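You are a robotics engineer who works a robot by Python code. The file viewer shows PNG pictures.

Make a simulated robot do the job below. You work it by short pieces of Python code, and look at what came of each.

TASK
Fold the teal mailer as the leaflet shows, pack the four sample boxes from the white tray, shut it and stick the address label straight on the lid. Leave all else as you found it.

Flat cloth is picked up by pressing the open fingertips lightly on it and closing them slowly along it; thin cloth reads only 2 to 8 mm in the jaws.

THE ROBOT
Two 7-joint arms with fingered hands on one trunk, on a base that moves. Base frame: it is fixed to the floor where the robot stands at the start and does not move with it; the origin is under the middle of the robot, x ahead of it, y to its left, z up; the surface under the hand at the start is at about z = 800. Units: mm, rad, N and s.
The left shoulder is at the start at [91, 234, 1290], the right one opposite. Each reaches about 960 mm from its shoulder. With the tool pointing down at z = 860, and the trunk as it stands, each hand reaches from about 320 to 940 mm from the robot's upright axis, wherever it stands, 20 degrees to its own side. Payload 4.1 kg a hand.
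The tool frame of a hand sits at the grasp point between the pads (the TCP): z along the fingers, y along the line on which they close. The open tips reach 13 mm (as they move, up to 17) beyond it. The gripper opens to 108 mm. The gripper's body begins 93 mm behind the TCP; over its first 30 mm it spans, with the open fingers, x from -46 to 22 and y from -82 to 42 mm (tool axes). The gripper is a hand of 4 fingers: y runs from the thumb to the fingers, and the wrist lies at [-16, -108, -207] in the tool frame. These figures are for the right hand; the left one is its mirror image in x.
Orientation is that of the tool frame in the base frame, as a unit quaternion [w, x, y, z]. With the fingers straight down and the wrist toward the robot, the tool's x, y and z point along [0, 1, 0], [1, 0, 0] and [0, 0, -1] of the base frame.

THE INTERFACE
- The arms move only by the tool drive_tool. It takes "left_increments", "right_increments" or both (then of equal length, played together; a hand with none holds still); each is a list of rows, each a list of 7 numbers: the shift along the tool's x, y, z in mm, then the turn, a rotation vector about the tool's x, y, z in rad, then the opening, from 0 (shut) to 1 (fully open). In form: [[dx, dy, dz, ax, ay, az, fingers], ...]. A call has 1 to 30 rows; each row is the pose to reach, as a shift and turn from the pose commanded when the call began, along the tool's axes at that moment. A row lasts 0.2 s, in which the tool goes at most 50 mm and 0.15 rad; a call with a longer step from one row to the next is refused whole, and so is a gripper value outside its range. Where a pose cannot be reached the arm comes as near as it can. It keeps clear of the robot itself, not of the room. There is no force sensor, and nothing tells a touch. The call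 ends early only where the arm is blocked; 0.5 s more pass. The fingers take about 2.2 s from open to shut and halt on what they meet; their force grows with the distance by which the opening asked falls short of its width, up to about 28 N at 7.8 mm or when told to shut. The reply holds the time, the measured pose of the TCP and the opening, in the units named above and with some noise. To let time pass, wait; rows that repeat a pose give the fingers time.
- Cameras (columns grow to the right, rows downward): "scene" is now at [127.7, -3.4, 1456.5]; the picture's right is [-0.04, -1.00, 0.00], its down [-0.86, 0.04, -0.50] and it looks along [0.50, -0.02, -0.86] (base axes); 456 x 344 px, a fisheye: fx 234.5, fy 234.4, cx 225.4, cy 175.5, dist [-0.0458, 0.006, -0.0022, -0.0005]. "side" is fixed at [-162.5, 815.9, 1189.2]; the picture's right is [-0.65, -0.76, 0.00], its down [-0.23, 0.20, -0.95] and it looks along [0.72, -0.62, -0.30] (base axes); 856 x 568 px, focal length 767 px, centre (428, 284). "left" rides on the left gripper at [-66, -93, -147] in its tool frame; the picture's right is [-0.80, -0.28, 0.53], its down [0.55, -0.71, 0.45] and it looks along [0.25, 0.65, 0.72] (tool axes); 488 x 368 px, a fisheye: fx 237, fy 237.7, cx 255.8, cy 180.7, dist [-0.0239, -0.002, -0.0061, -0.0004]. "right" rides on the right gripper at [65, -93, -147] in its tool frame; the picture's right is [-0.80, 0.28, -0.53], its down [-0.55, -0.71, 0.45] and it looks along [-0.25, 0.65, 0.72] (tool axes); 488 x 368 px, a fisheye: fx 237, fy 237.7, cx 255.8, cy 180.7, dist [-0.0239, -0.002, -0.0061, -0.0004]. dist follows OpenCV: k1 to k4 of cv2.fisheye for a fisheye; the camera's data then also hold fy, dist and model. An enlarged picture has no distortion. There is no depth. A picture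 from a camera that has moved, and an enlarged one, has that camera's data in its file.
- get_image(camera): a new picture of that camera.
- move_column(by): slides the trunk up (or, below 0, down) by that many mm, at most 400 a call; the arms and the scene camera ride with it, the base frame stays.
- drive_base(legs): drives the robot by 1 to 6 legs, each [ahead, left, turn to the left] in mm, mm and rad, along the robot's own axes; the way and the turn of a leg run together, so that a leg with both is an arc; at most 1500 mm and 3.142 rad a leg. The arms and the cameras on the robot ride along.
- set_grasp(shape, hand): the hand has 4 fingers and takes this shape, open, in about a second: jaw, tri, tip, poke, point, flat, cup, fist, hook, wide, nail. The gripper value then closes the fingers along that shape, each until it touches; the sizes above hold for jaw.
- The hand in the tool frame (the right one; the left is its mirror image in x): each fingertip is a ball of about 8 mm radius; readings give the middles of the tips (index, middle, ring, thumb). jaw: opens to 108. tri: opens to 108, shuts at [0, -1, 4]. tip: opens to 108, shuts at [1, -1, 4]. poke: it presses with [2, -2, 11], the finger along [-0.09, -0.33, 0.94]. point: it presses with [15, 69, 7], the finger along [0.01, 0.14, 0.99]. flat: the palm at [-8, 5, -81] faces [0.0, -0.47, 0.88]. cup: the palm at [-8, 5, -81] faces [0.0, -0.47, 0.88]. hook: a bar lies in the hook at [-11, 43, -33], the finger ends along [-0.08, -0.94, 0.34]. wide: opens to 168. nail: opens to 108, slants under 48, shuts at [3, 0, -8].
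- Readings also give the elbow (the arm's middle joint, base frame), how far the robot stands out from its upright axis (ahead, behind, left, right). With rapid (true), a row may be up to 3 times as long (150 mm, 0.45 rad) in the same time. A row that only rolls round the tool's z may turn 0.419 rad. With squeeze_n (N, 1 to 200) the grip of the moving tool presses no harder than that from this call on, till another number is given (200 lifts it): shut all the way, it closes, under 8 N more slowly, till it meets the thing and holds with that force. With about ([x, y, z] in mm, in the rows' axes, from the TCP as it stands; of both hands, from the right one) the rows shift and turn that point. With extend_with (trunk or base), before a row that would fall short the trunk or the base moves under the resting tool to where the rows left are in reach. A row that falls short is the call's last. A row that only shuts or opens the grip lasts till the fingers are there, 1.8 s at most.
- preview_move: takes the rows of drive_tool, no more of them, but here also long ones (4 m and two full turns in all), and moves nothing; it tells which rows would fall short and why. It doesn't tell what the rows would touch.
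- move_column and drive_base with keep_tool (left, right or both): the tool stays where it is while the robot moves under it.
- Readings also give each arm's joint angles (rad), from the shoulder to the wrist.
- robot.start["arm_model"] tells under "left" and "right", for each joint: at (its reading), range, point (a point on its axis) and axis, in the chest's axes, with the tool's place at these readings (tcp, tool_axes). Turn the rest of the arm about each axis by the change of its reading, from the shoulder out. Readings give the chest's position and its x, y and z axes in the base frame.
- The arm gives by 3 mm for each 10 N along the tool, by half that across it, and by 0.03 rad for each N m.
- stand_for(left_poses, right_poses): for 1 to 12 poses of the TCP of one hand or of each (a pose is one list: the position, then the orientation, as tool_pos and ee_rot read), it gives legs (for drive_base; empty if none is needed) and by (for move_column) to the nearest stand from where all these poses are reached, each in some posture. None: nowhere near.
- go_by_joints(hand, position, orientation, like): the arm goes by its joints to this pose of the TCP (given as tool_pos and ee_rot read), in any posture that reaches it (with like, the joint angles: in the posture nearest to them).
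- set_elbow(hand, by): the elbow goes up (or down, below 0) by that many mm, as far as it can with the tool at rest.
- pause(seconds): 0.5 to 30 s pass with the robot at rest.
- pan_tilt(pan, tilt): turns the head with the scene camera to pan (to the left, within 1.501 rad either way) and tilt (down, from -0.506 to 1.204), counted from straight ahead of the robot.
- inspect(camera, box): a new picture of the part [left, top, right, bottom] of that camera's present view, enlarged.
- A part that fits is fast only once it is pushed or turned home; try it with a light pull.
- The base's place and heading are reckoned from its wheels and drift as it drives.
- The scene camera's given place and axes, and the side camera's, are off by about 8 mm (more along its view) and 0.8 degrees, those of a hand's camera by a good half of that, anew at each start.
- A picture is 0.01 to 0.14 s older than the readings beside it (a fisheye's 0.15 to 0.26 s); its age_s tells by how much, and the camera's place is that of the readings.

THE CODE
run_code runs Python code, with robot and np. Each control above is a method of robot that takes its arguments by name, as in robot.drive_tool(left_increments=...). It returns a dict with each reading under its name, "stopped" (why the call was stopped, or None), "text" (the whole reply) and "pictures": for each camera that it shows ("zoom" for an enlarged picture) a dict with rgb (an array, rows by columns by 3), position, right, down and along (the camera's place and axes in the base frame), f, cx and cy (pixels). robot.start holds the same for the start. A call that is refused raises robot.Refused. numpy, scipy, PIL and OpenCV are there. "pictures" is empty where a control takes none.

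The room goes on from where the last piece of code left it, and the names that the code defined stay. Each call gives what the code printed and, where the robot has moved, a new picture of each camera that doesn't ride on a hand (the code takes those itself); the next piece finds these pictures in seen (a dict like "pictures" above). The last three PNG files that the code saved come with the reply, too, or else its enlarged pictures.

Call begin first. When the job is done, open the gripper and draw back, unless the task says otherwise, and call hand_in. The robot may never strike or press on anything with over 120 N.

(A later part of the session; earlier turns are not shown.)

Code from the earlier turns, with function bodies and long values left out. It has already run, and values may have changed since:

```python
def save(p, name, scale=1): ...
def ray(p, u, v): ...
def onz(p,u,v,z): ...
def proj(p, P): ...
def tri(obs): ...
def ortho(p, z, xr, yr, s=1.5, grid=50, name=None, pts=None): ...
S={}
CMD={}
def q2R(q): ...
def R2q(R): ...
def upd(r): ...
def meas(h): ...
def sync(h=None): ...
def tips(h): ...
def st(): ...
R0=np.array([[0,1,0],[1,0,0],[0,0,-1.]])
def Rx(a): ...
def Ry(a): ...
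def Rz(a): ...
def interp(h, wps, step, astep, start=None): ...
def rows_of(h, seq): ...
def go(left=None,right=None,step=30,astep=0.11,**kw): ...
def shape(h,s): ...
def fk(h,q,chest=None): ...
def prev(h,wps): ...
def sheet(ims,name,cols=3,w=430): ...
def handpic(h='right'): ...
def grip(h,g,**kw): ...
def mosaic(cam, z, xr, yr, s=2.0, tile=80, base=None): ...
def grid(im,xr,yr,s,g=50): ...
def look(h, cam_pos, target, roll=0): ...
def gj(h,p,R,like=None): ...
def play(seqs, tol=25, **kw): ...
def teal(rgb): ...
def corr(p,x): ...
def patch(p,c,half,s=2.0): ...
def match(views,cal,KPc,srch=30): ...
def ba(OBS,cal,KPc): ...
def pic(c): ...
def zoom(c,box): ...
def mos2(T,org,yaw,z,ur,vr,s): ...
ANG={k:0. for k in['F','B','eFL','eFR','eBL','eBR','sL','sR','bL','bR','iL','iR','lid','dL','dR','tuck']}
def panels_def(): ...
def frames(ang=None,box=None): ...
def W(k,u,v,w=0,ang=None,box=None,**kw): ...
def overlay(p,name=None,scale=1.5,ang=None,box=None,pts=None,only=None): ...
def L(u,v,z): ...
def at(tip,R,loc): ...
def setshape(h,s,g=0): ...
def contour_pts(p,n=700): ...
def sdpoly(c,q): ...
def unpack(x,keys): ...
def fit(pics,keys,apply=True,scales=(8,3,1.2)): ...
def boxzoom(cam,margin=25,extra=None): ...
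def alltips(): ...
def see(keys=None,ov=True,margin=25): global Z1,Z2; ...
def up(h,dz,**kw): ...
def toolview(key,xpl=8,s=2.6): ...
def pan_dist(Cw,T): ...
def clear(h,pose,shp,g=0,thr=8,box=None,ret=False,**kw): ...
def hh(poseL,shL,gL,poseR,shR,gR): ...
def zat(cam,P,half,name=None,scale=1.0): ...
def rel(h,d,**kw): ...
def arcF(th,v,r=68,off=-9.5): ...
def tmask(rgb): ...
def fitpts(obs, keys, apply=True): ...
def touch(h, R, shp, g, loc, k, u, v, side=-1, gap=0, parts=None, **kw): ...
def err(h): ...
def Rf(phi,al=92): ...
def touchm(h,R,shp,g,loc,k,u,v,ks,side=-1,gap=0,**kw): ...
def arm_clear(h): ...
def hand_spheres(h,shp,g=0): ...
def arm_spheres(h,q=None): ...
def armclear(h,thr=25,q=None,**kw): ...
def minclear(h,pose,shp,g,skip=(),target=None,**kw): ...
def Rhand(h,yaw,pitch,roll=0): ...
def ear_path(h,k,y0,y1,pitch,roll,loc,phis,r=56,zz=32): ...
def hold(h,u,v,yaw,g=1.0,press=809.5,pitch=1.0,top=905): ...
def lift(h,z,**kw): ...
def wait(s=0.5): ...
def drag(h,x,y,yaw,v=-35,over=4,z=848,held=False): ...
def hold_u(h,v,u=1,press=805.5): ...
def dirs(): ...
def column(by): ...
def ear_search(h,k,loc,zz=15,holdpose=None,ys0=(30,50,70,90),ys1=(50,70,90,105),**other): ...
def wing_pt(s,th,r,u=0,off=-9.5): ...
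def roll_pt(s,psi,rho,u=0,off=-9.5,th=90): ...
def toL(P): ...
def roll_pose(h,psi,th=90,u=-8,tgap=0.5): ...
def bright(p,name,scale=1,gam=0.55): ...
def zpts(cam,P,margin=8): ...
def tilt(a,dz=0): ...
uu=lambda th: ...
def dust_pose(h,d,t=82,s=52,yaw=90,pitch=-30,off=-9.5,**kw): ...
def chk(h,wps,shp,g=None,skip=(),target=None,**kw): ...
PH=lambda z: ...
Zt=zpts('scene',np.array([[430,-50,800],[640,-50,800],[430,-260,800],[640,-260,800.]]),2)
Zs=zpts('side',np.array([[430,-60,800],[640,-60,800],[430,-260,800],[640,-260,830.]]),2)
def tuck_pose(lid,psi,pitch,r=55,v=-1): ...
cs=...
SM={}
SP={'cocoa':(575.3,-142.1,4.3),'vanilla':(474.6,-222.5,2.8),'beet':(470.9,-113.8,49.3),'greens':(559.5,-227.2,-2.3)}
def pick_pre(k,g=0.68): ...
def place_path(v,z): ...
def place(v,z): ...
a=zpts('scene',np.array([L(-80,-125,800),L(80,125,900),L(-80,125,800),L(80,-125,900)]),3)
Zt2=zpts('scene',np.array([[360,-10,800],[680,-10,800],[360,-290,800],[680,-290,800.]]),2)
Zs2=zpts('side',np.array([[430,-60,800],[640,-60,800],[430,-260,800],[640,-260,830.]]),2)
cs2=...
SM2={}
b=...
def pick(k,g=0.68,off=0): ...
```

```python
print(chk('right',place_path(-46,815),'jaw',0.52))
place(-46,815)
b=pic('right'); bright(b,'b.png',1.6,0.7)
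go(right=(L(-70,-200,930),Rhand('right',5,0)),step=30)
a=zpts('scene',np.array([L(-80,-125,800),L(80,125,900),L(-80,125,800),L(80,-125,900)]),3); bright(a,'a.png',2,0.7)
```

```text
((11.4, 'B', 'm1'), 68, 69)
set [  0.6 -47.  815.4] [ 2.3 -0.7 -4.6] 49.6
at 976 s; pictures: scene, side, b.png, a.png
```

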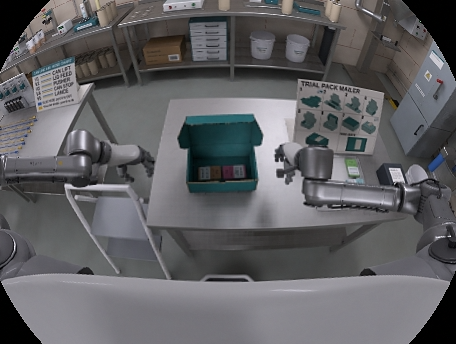

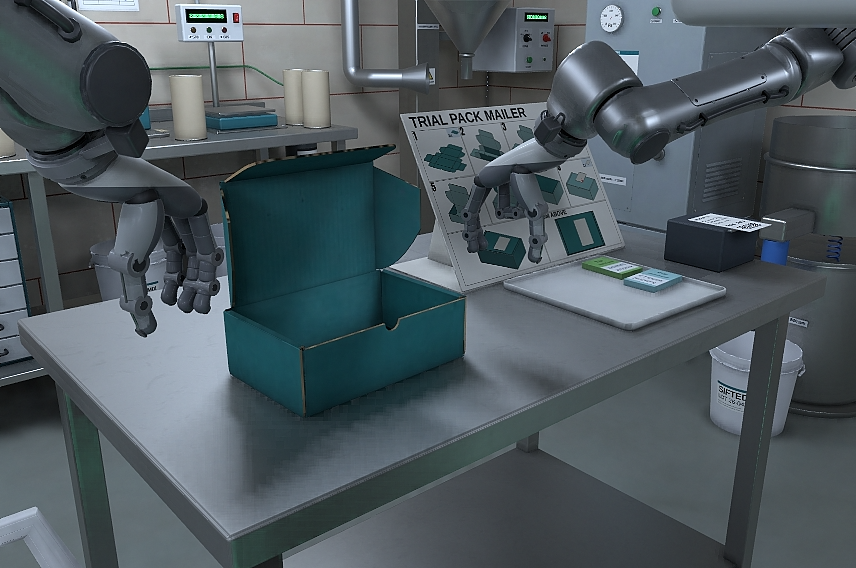

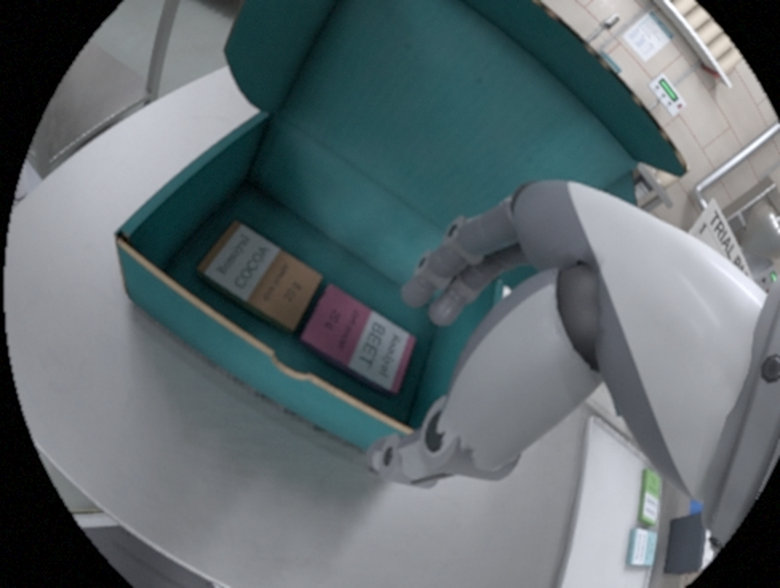

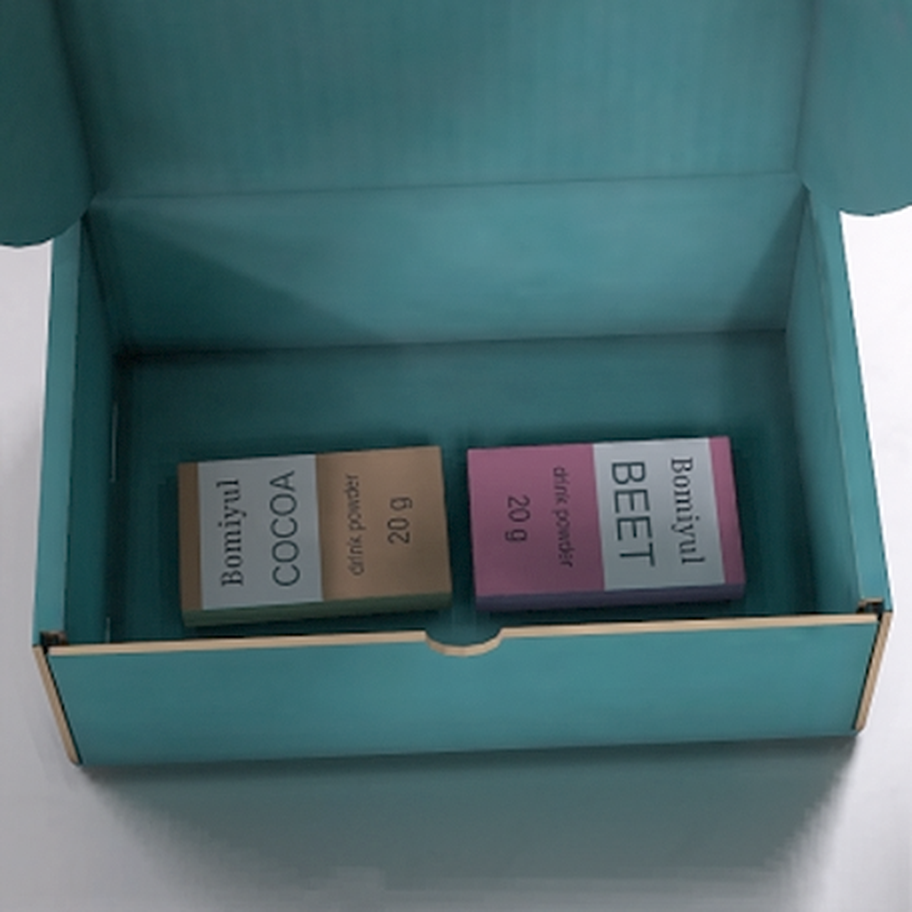

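```python
tr=setshape('right','tip',0.66); print(tr)
c=SM2['vanilla'].mean(0); a_=np.radians(2.8); off=32
SP['van2']=(c[0]-off*np.sin(a_),c[1]+off*np.cos(a_),2.8)
pick('van2',g=0.66,off=-2)
b=pic('right'); bright(b,'b.png',1.6,0.8)
```

```text
[[  0.1  44.5   3.6]
 [-10.4  -3.9 -50.7]
 [-27.2  -8.7 -60. ]
 [ -5.1 -44.4   2.5]]
pre [ 487.3 -190.9  815.3] [[530.0, -188.7, 811.2], [483.9, -201.7, 866.0], [479.9, -218.7, 875.2], [443.2, -197.9, 812.8]] {}
49.4 [-1.1  0.5 -5.7]
48.2
at 991 s; pictures: scene, side, a.png, b.png
```

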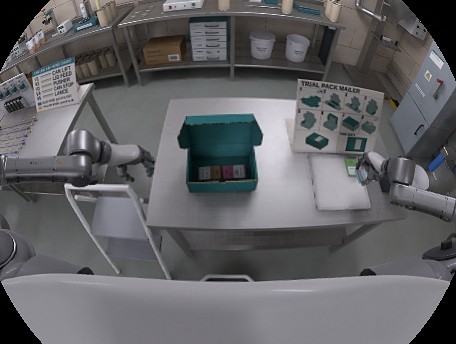

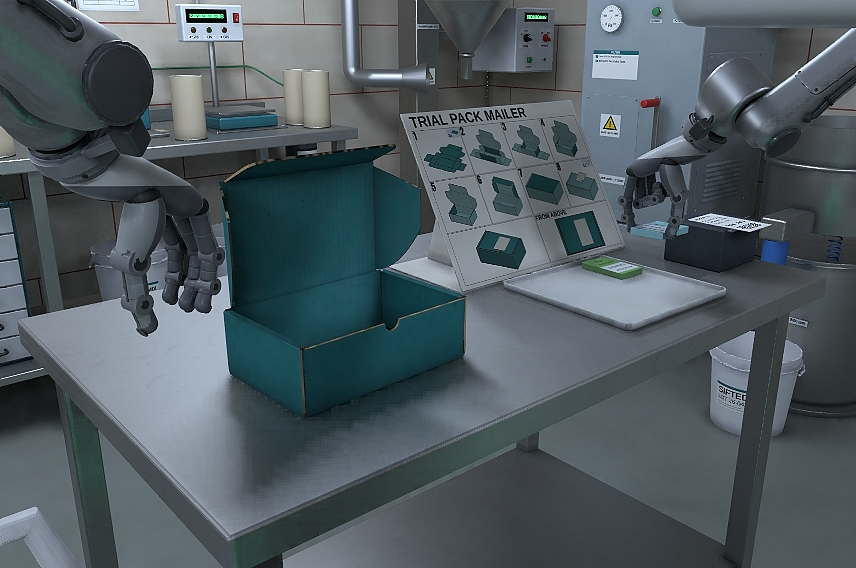

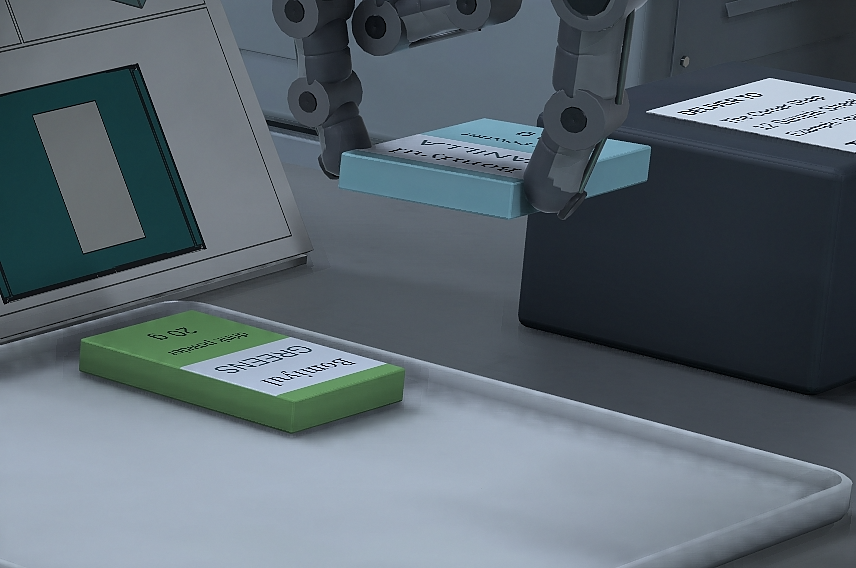

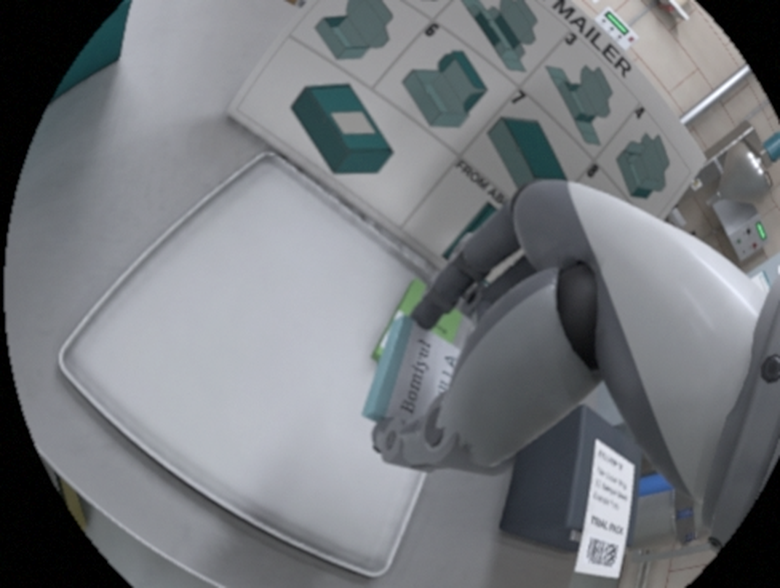

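```python
place(-15,826)
b=pic('right'); bright(b,'b.png',1.6,0.7)
go(right=(L(-70,-200,930),Rhand('right',5,0)),step=30)
a=zpts('scene',np.array([L(-80,-125,800),L(80,125,900),L(-80,125,800),L(80,-125,900)]),3); bright(a,'a.png',2,0.7)
Zs3=zpts('side',np.array([[430,-60,800],[640,-60,800],[430,-260,800],[640,-260,830.]]),2); save(Zs3,'c.png',1.5)
```

```text
set [  1.  -15.5 826.9] [ 1.3  0.5 -4. ] 47.9
at 1008 s; pictures: scene, side, b.png, a.png, c.png
```

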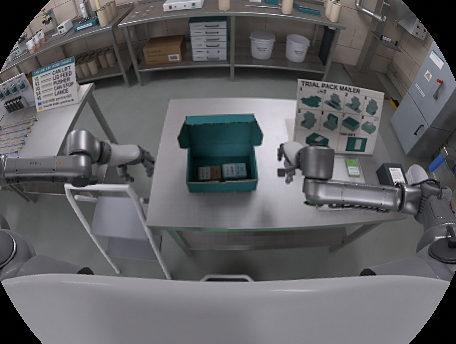

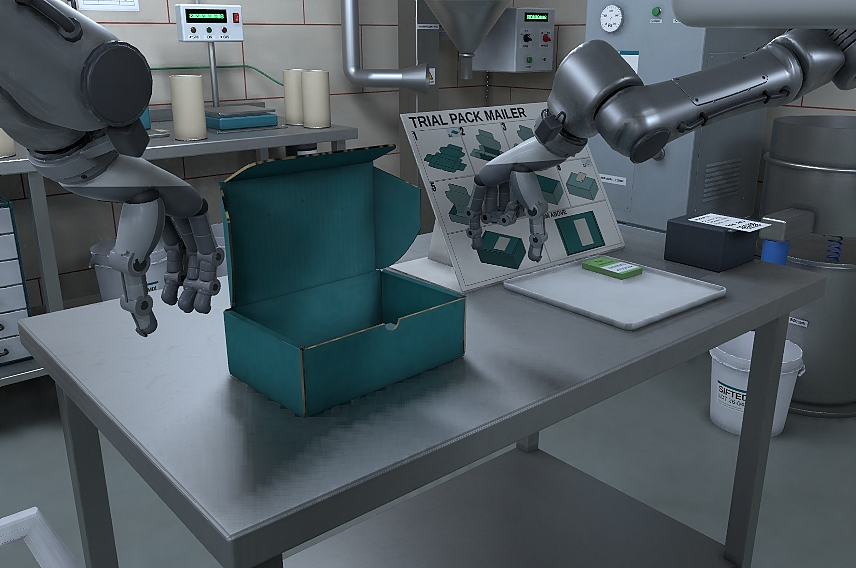

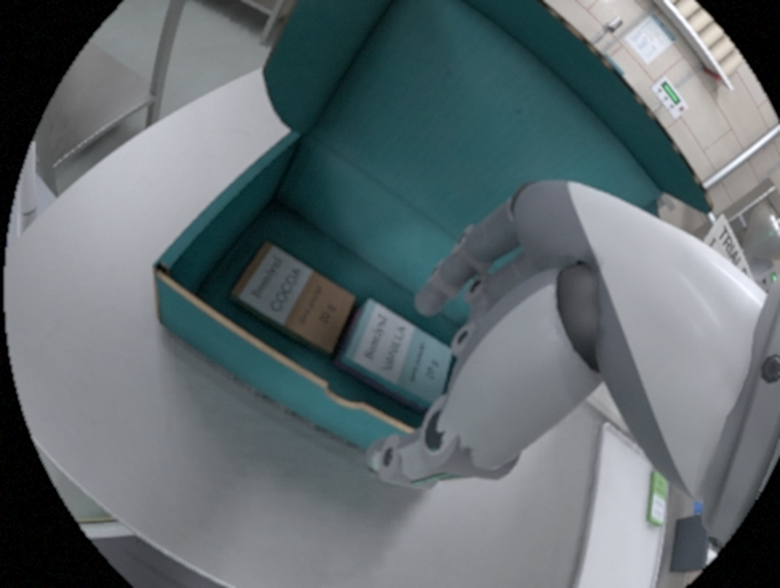

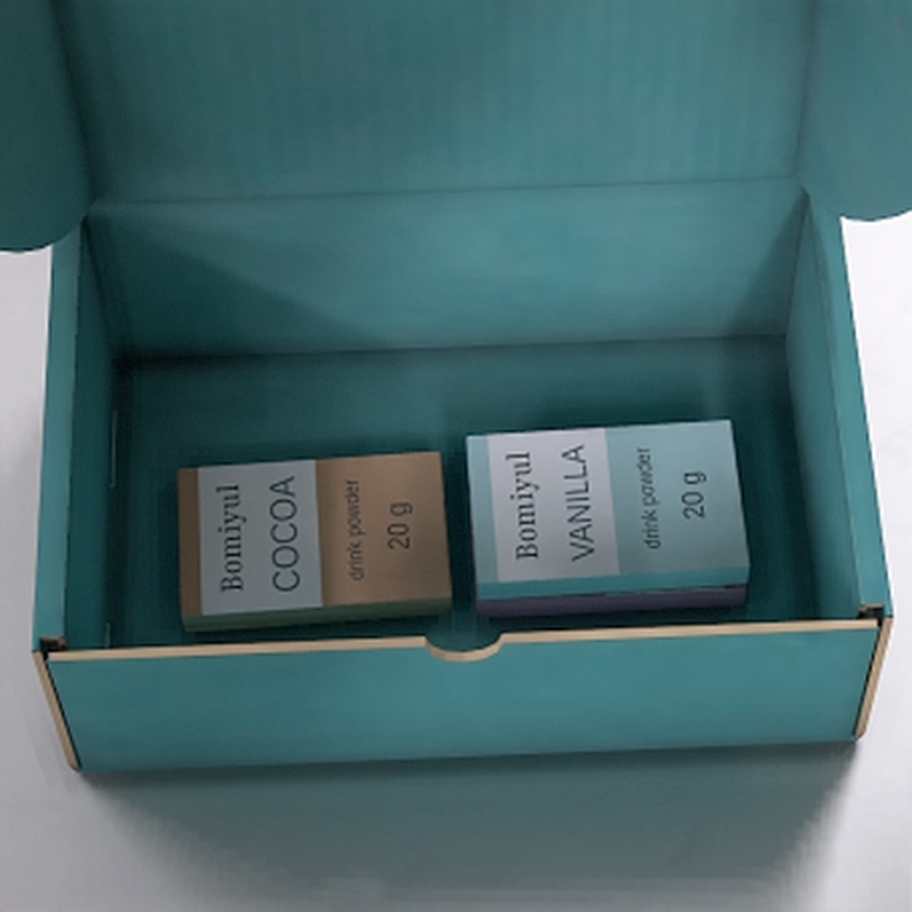

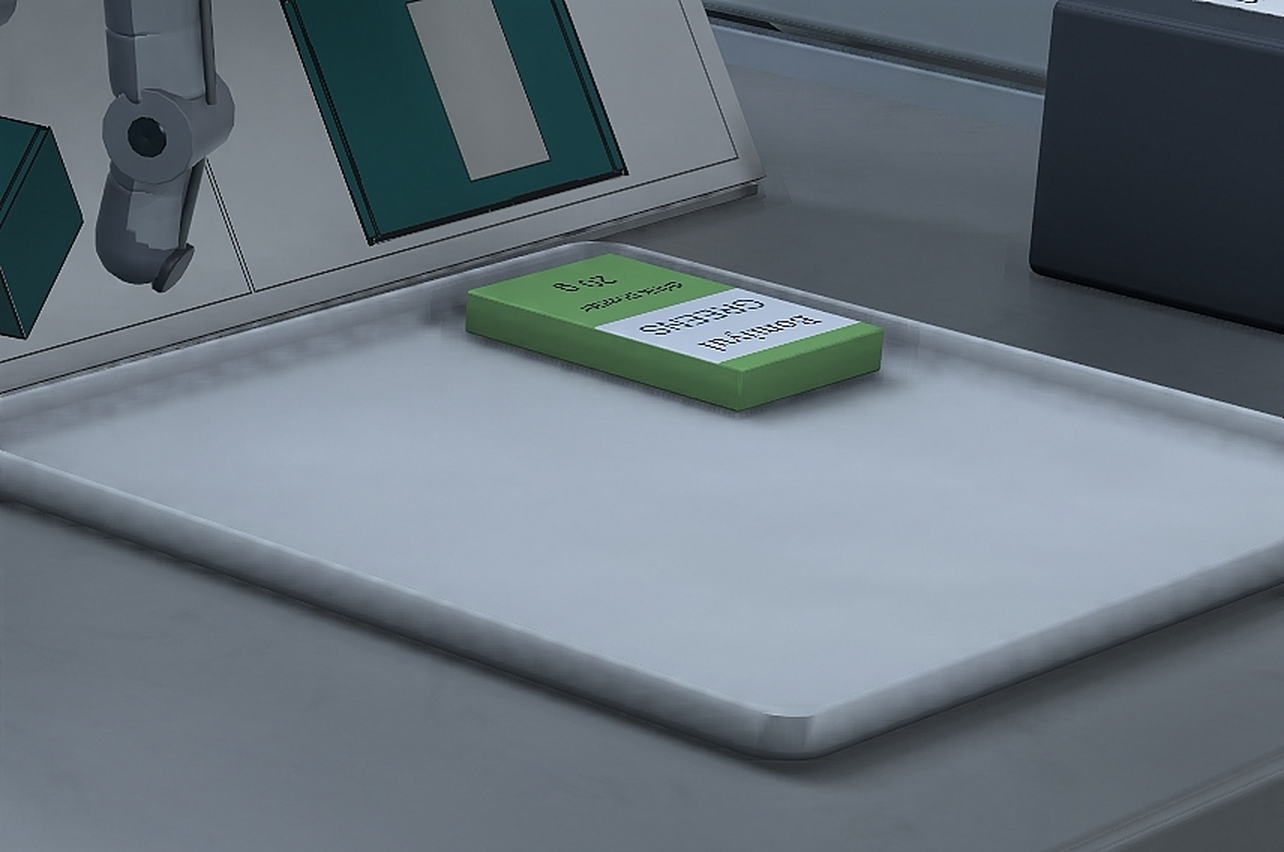

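```python
fl=tri([(Zt,178/2.4-.5,1052/2.4-.5),(Zs,868/1.5-.5,741/1.5-.5)]); br=tri([(Zt,852/2.4-.5,275/2.4-.5),(Zs,645/1.5-.5,256/1.5-.5)])
print(fl,br)
zt=(fl[0][2]+br[0][2])/2
for px in [(400,1067),(800,1075),(400,260),(700,264),(70,700),(1000,615)]: print(px,onz(Zt,px[0]/2.4-.5,px[1]/2.4-.5,zt).round(1))
print(onz(Zs3,785/1.5-.5,714/1.5-.5,zt).round(1),onz(Zs,868/1.5-.5,741/1.5-.5,zt).round(1))
```

```text
(array([378.453, -24.743, 810.19 ]), [0.16790249753998032, 0.16790249753997083]) (array([ 617.622, -272.077,  810.374]), [0.155215174000604, 0.1552151740004537])
(400, 1067) [374.7 -77.4 810.3]
(800, 1075) [ 372.8 -173.4  810.3]
(400, 260) [ 623.4 -145.5  810.3]
(700, 264) [ 621.8 -230.4  810.3]
(70, 700) [477.8 -19.9 810.3]
(1000, 615) [ 504.  -271.   810.3]
[397.6 -24.6 810.3] [378.1 -24.6 810.3]
at 1008 s; pictures: none, as the robot has not moved
```

```python
tr=setshape('right','tri',0.35); fy=(tr[0][1]+tr[1][1])/2
R=Rz(-0.5)@R0; F_=lambda x,z:(np.array([x-fy,-152,z]),R)
go(right=[F_(415,925),F_(412,832)],step=25); wait(); e=err('right')
F2=lambda x,z:(F_(x,z)[0]-e,R)
go(right=F2(412,816.3),step=4); wait(); print(tips('right').round(1))
go(right=F2(386,816.3),step=3); wait(); print(tips('right').round(1))
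go(right=[F2(391,818),F2(395,900)],step=12)
go(right=(np.array([500,-120,930.]),R),step=30)
Zs3=zpts('side',np.array([[430,-60,800],[640,-60,800],[430,-260,800],[640,-260,830.]]),2); save(Zs3,'c.png',1.5)
```

```text
[[ 413.1 -143.6  811.1]
 [ 412.  -162.5  812. ]
 [ 379.4 -179.7  876.4]
 [ 359.1 -153.6  814.2]]
[[ 387.4 -144.2  813.2]
 [ 387.4 -162.8  813.6]
 [ 354.3 -179.6  878. ]
 [ 334.  -153.5  815.8]]
at 1023 s; pictures: scene, side, c.png
```

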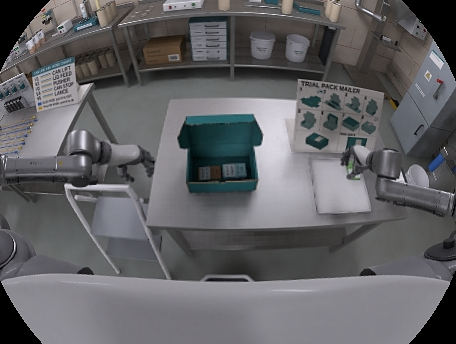

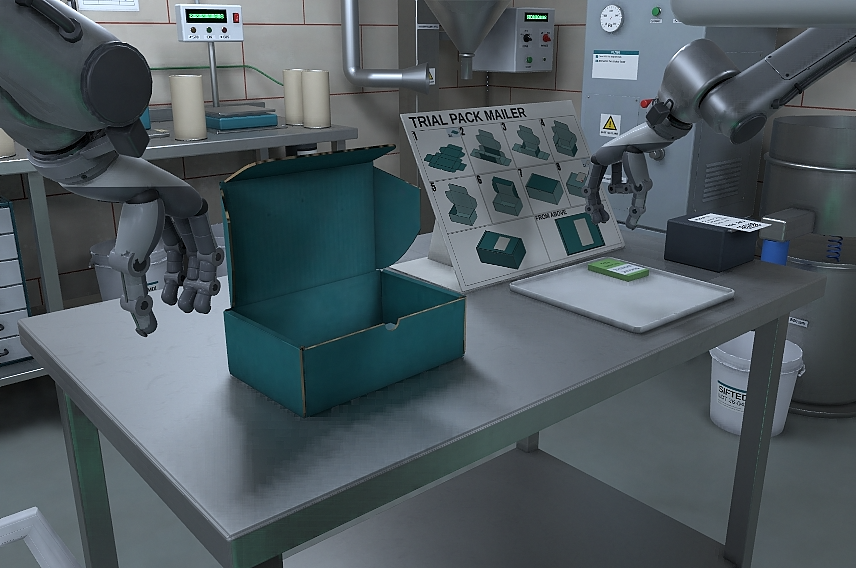

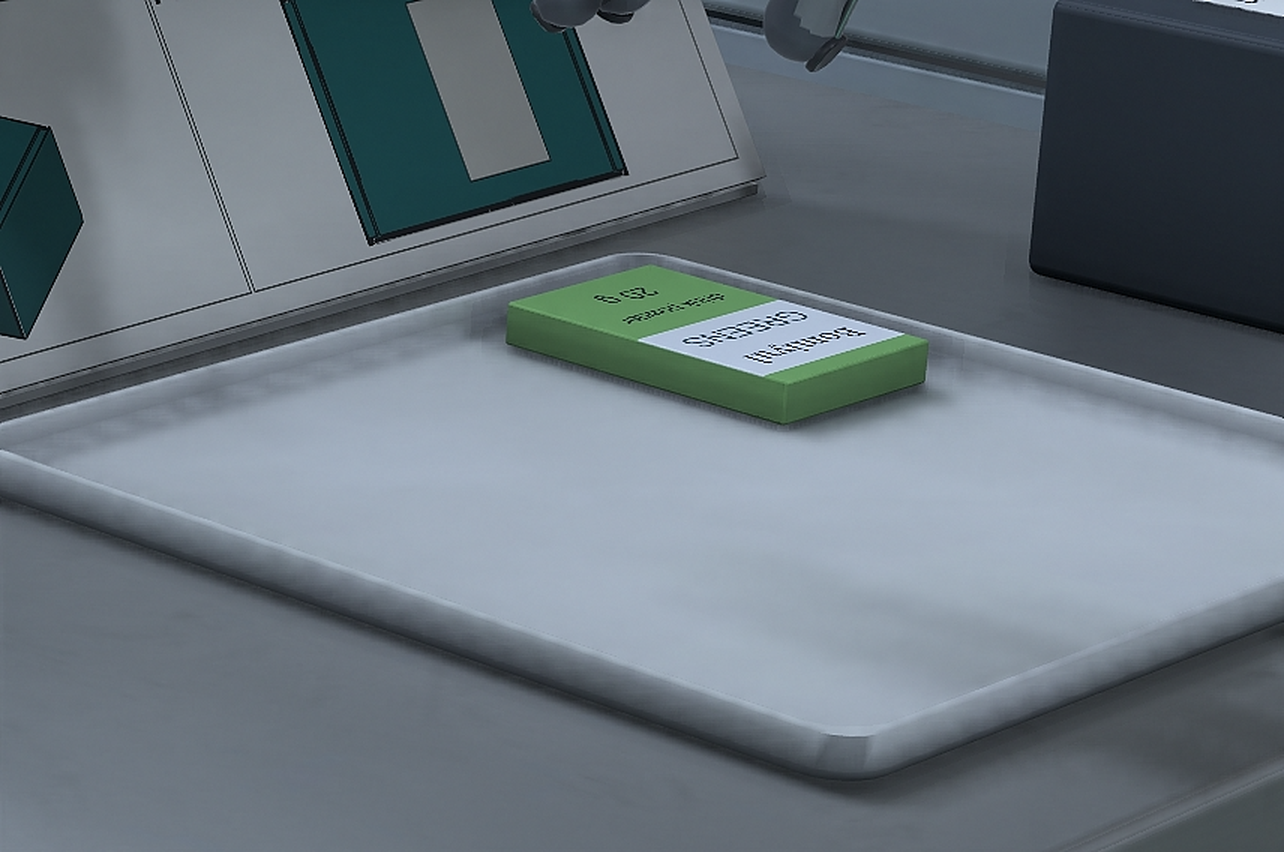

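```python
b=[(508,303),(650,265),(928,339),(785,384)]
P=np.array([onz(Zs3,q[0]/1.5-0.5,q[1]/1.5-0.5,814) for q in b]); Q=np.array([onz(Zs,q[0]/1.5-0.5,q[1]/1.5-0.5,814) for q in cs['greens'][1]])
G=SM['greens']+P-Q; c=G.mean(0); print(c.round(1),G.round(1))
SP['greens']=(c[0],c[1],-2.3)
grip('right',0.92); wait(); tr=np.array(S['right_fingertips']); fy=(tr[0][1]+tr[1][1])/2; print(tr)
x,y,yaw=SP['greens']; R=Rz(yaw)@R0; x0=x+42.5+8.3-fy
go(right=[(np.array([x0,y,900.]),R),(np.array([x0,y,830.]),R)],step=20); wait()
e=err('right'); go(right=(np.array([x0,y,817.])-e,R),step=3); wait(); print(tips('right').round(1))
grip('right',0,squeeze_n=12); wait(); print(S['right_finger_gap'])
up('right',20,step=5); wait(); print(S['right_finger_gap'])
a=zat('side',meas('right')[0],70); save(a,'a.png')
```

```text
[ 562.7 -227.   814. ] [[ 606.7 -202.5  813.6]
 [ 604.7 -256.8  813.7]
 [ 519.7 -252.9  814.4]
 [ 519.9 -196.   814.5]]
[[  8.7  56.9   4.6]
 [-10.8  57.1   3.8]
 [-26.5  -6.7 -59.2]
 [ -7.  -57.4   3.4]]
[[ 611.8 -220.4  812.7]
 [ 611.1 -239.9  813.4]
 [ 546.9 -252.9  876.6]
 [ 496.9 -230.8  814.3]]
79.1
79.0
at 1033 s; pictures: scene, side, a.png
```

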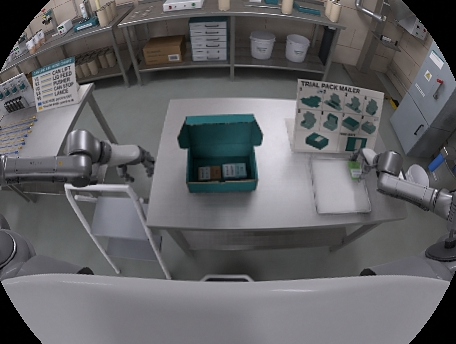

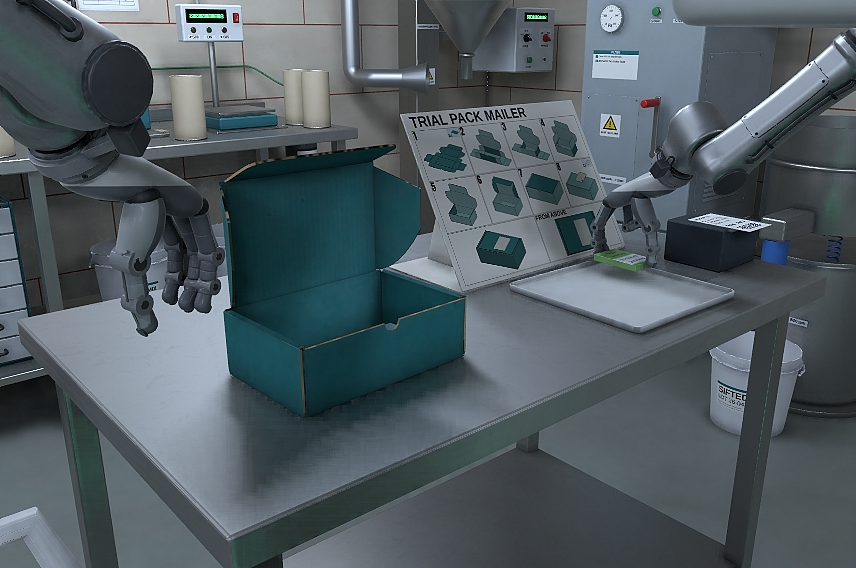

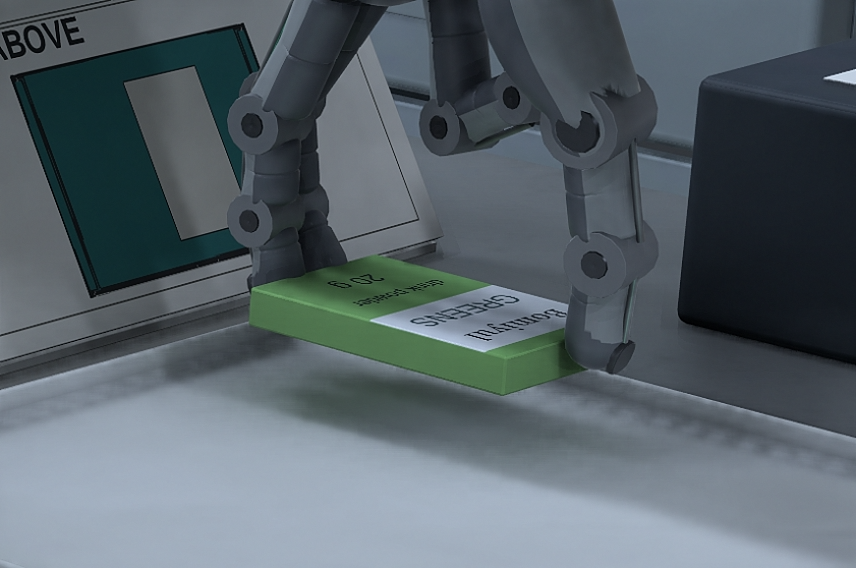

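```python
R=Rz(-42)@R0
go(right=(np.array([500,-148,840.]),R),step=20); wait(); e=err('right')
go(right=(np.array([500,-148,817.])-e,R),step=4); wait(); pm,Rm=meas('right'); print(pm.round(1))
grip('right',0.97); wait(); up('right',60,step=12)
yw=np.degrees(np.arctan2(Rm[1,1],Rm[0,1])); cg=pm+Rm[:,0]*2.5
SP['g2']=(cg[0],cg[1],yw+90); print(SP['g2'])
pick('g2',g=0.72)
b=pic('right'); bright(b,'b.png',1.6,0.8)
```

```text
[ 499.3 -148.3  817.4]
(np.float64(500.984263818337), np.float64(-146.4525139787655), np.float64(47.64551768172863))
pre [ 502.7 -145.9  818.5] [[528.2, -104.9, 813.7], [541.2, -117.0, 815.2], [518.5, -170.7, 878.5], [474.7, -184.4, 815.2]] {}
47.8 [ 0.   2.3 -2.5]
47.6
at 1056 s; pictures: scene, side, a.png, b.png
```

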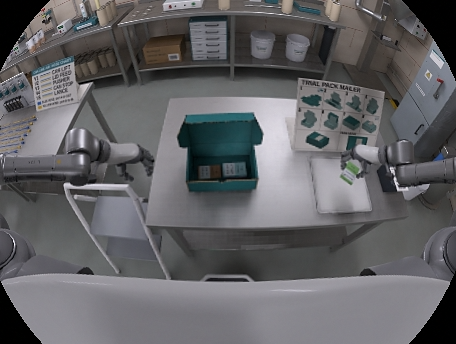

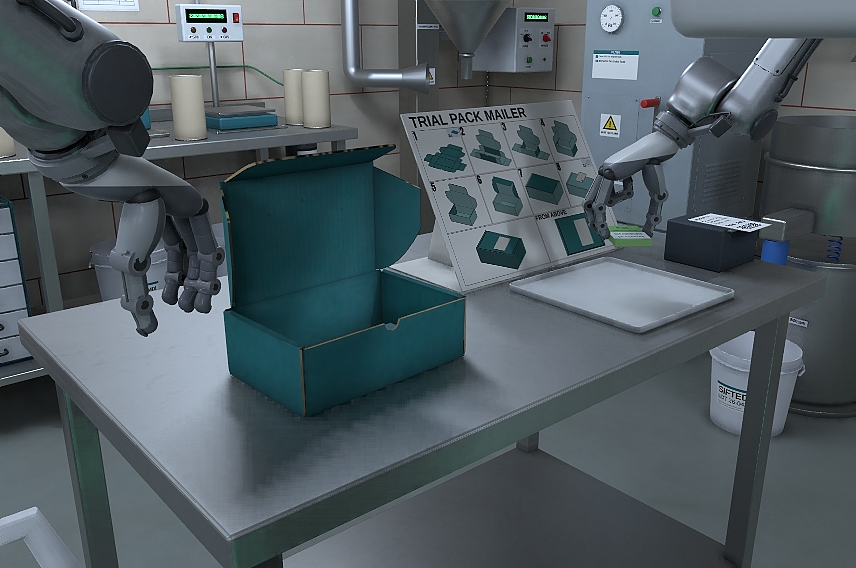

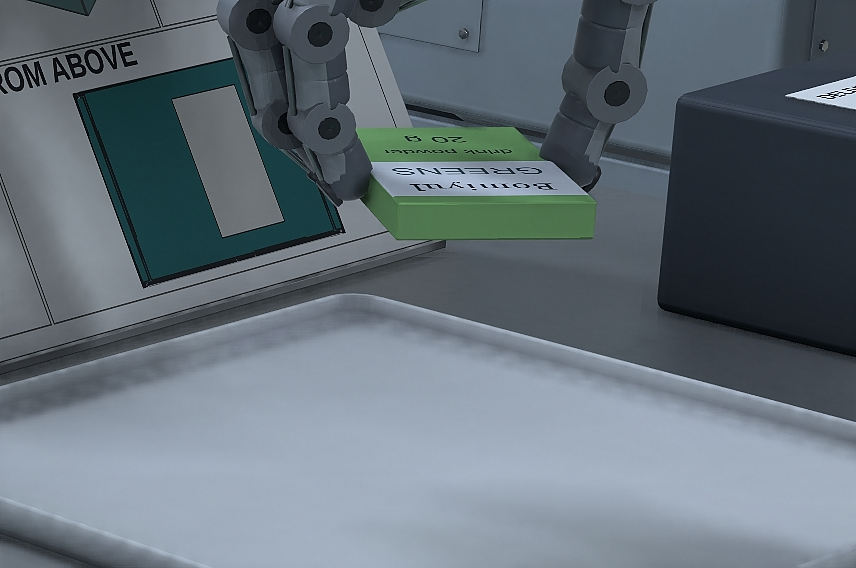

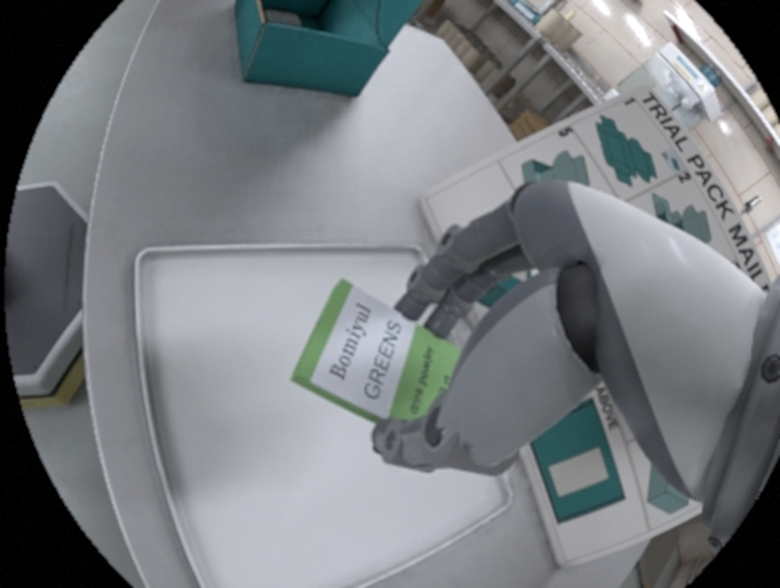

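```python
place(46,827.5)
b=pic('right'); bright(b,'c.png',1.6,0.7)
go(right=[(L(-70,-200,935),Rhand('right',5,0)),(L(-70,-260,945),Rhand('right',65,-10))],step=30)
see(['x','y','yaw','B','lid','tuck','dL','dR']); st()
```

```text
set [  0.4  46.  827.6] [ 1.7  1.5 -3. ] 47.5
{'x': 552.7, 'y': 327.3, 'yaw': 2.7, 'B': 87.1, 'lid': 2.3, 'tuck': 65.9, 'dL': 66.9, 'dR': 68.9} inl 0.43 out 0.1
left jaw p [449.7 581.7 961.5] err [-0.9 -1.3  1.5] rot err [0.006 0.001 0.003] gap 43.5 q [ 0.89  1.4  -1.59  2.21  0.92 -0.35  0.18] elb [ 213.  894. 1354.]
right tri p [496.9  65.1 940.9] err [ 1.5  0.5 -4.1] rot err [ 0.006  0.003 -0.001] gap 72.3 q [ 1.08  1.26 -1.93  1.91  0.42  0.13  0.64] elb [ 269. -249. 1355.]
t 1074.7 stopped None
at 1075 s; pictures: scene, side, c.png, a.png, b.png
```

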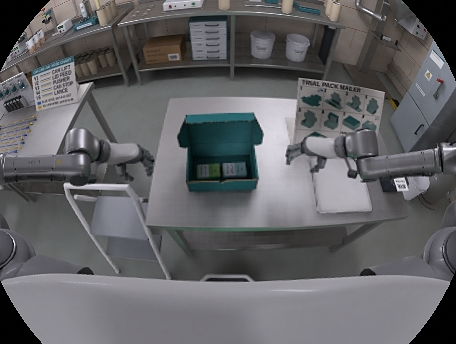

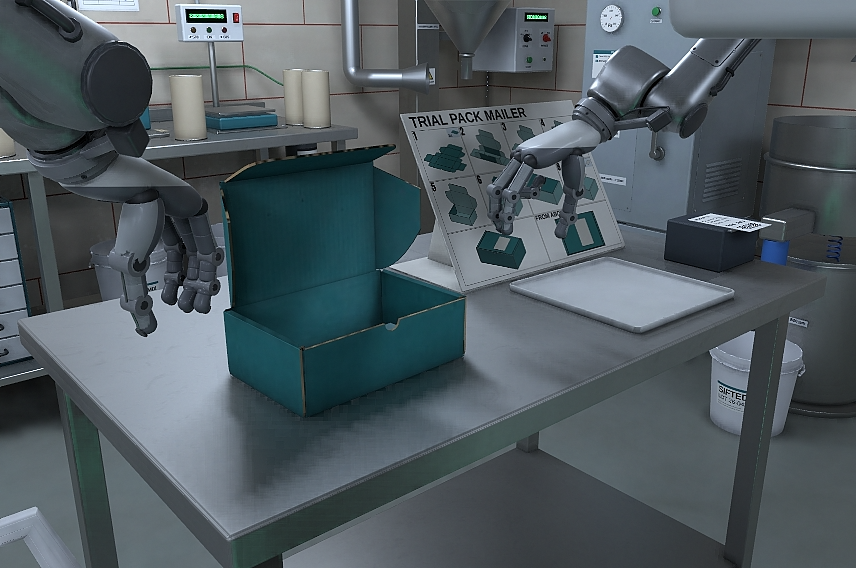

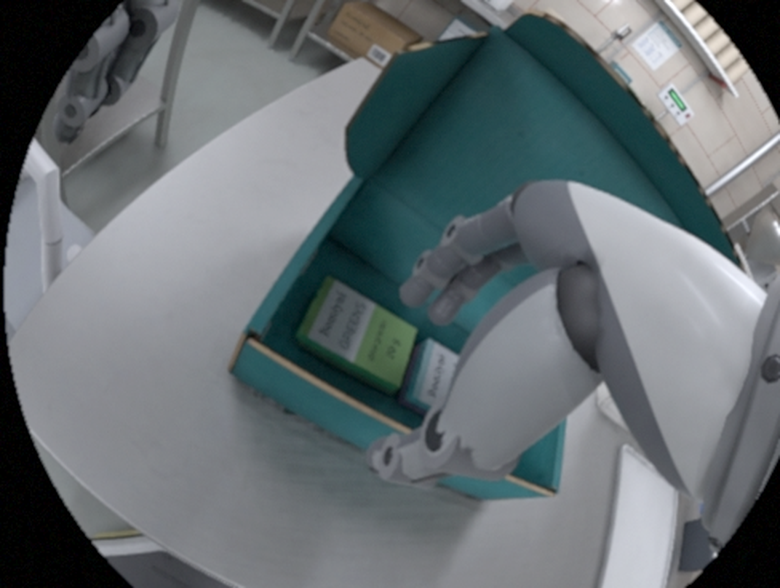

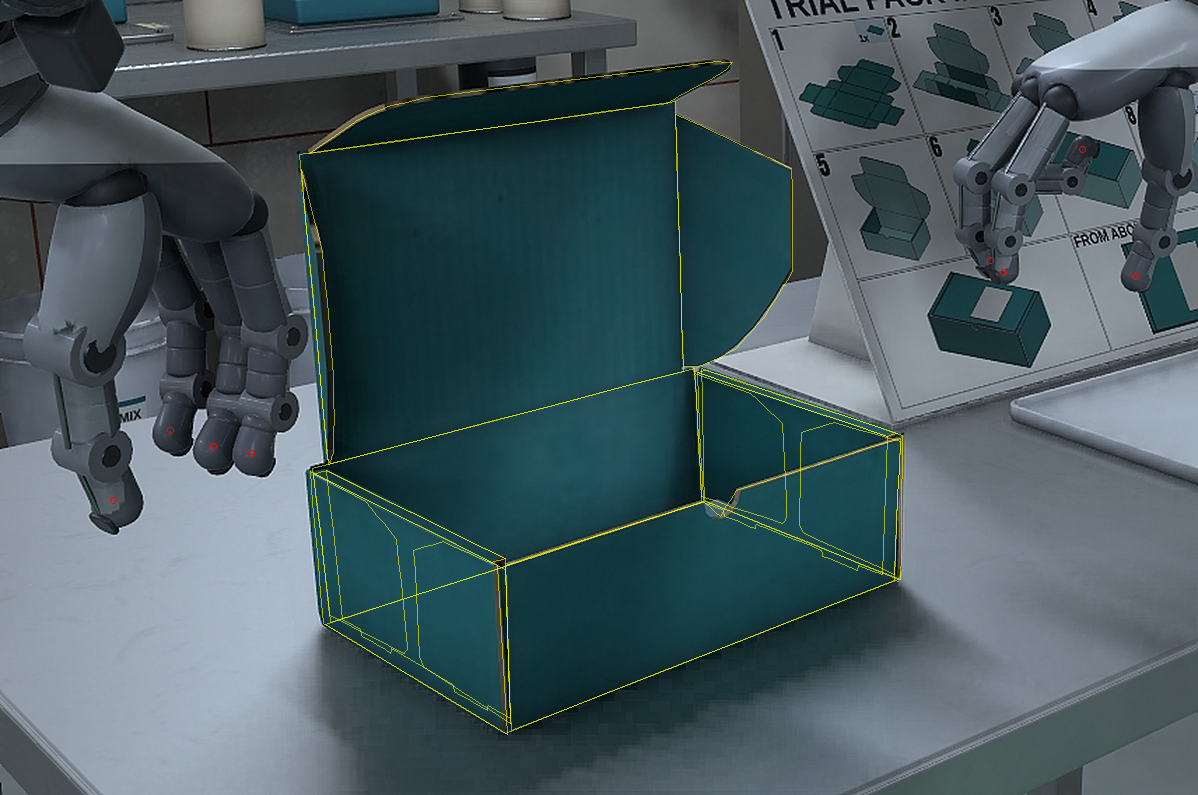

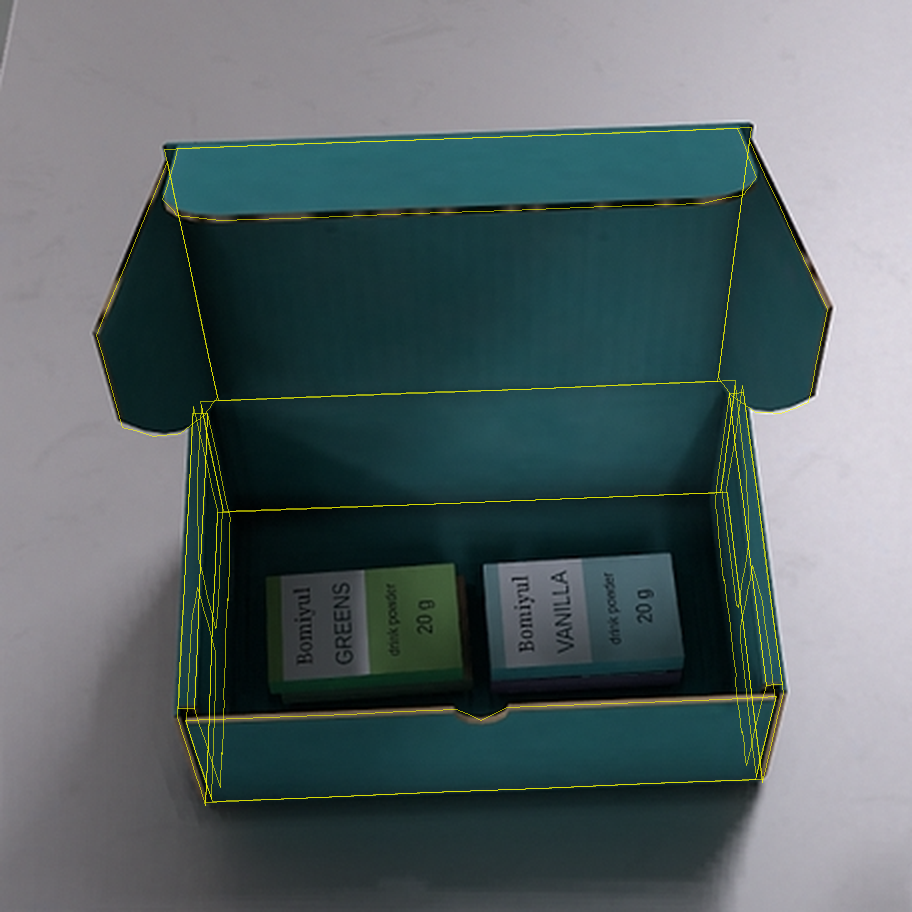

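```python
def sq_pose(h,d,lid,t=100,s=40,yaw=4,pitch=-22,roll=16,du=0,**kw):
    sg=1 if h=='left' else -1; k='dL' if sg>0 else 'dR'
    ud,vd=dirs()
    return at(W(k,155.5+t,sg*(110+s),-9.0,lid=lid,**{k:d},**kw)+ud*du,Rhand(h,yaw,pitch,roll),(-15*sg,67,0))
for d,lid,B in [(67,2,87),(80,2,87),(94,2,87),(94,15,89),(94,30,90),(94,45,90),(94,57,90)]:
    Pl=sq_pose('left',d,lid,B=B); Pr=sq_pose('right',d,lid,B=B)
    print(d,lid,Pl[0].round(0),clear('left',Pl,'point',0,thr=8,dL=d,lid=lid,B=B),hh(Pl,'point',0,Pr,'point',0))
column(50)
for h in ('left','right'):
    r=prev(h,[sq_pose(h,40,2),sq_pose(h,94,2),sq_pose(h,94,30),sq_pose(h,94,57),sq_pose(h,94,57,du=-40)])
print(S['chest_pos'] if 'chest_pos' in S else [k for k in S if 'chest' in k])
```

```text
67 2 [535. 479. 951.] {'dL': {'i1': 2, 'i2': 1, 'itip': 0, 'ttip': 7}} (242, 'cam', 'cam')
80 2 [531. 471. 951.] {'dL': {'i1': 5, 'i2': 1, 'itip': 0}} (226, 'cam', 'cam')
94 2 [529. 461. 951.] {'dL': {'i1': 8, 'i2': 2, 'itip': 0}} (206, 'cam', 'cam')
94 15 [501. 460. 938.] {'dL': {'i1': 8, 'i2': 2, 'itip': 0}} (206, 'cam', 'cam')
94 30 [478. 459. 917.] {'dL': {'i1': 7, 'i2': 2, 'itip': 0}} (206, 'cam', 'cam')
94 45 [464. 458. 893.] {'dL': {'i1': 7, 'i2': 1, 'itip': 0}} (206, 'cam', 'cam')
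94 57 [458. 458. 871.] {'dL': {'i1': 7, 'i2': 1, 'itip': 0}} (206, 'cam', 'cam')
col err [-1.9 -2.6  0.7] [-0.3  0.5 -4.3]
every row is in reach
left fingertips at the last pose, as now bent (base frame): [[449.0, 445.0, 887.0], [452.0, 462.0, 883.0], [453.0, 480.0, 882.0], [396.0, 457.0, 863.0]]
every row is in reach
right fingertips at the last pose, as now bent (base frame): [[476.0, 204.0, 887.0], [479.0, 186.0, 883.0], [415.0, 143.0, 917.0], [398.0, 180.0, 853.0]]
['chest position', 'chest axes']
at 1076 s; pictures: scene, side
```

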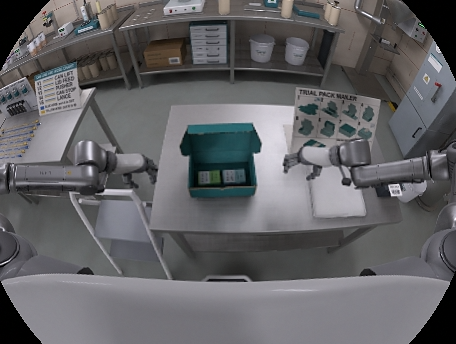

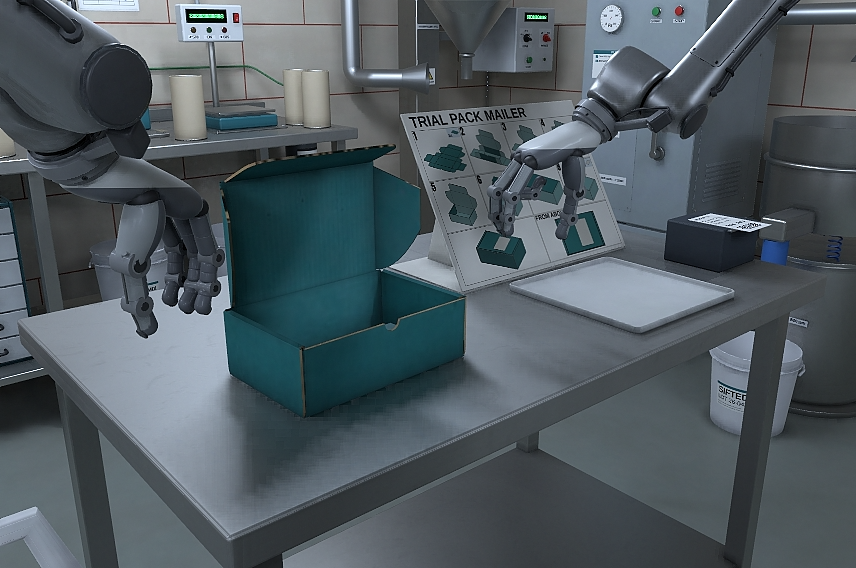

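```python
print(S['chest position'])
setshape('left','point',0); setshape('right','point',0)
ud,vd=dirs()
def out(P,h,dv,du=0,dz=0): return (P[0]+vd*dv*(1 if h=='left' else -1)+ud*du+[0,0,dz],P[1])
wl=[out(sq_pose('left',66,2.3),'left',50,-10),out(sq_pose('left',66,2.3),'left',10)]
wr=[out(sq_pose('right',66,2.3),'right',50,-10),out(sq_pose('right',66,2.3),'right',10)]
print(chk('left',wl,'point'),chk('right',wr,'point'))
go(left=wl[0],right=wr[0],step=25); go(left=wl[1],right=wr[1],step=12); wait(); st()
EL,ER=err('left'),err('right')
def sq(d,lid,**kw):
    a=sq_pose('left',d,lid,**kw); b=sq_pose('right',d,lid,**kw); return (a[0]-EL,a[1]),(b[0]-ER,b[1])
w=[sq(d,2.3) for d in (68,76,84,90,96)]
go(left=[x[0] for x in w],right=[x[1] for x in w],step=4); wait()
ANG.update(dL=94,dR=94)
see(['x','y','yaw','lid']); st(); print(toL(tips('left')[0]).round(1),toL(tips('right')[0]).round(1))
```

```text
[-24.3, 307.6, 1421.4]
((10.3, 'dL', 'itip'), 28, 29) ((11.8, 'dR', 'itip'), 26, 27)
left point p [531.8 489.4 952.3] err [-2.6 -0.3  1.2] rot err [ 0.009 -0.002  0.008] gap 0.0 q [-0.03  0.49 -0.58  1.92 -0.18 -0.66  0.96] elb [  56.  711. 1075.]
right point p [549.8 163.9 946.3] err [ 0.2  0.  -4.8] rot err [ 0.003  0.006 -0.005] gap 0.2 q [ 0.07  0.5  -0.66  1.85 -0.12 -0.63  0.95] elb [  94.  -97. 1076.]
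t 1086.4 stopped None
{'x': 551.5, 'y': 326.9, 'yaw': 2.2, 'lid': 2.7} inl 0.37 out 0.07
left point p [530.4 459.  949.7] err [-0.1 -1.  -0.3] rot err [ 0.007 -0.     0.011] gap 0.0 q [-0.02  0.42 -0.61  1.9  -0.26 -0.69  0.97] elb [  55.  690. 1067.]
right point p [541.5 192.3 952.9] err [ 1.3 -0.9 -3.1] rot err [ 0.005  0.005 -0.008] gap 0.2 q [ 0.06  0.44 -0.68  1.87 -0.18 -0.67  0.95] elb [  90.  -71. 1072.]
t 1089.8 stopped None
[ 44.4 115.2 979.7] [  45.5 -115.3  981.4]
at 1090 s; pictures: scene, side, a.png, b.png
```

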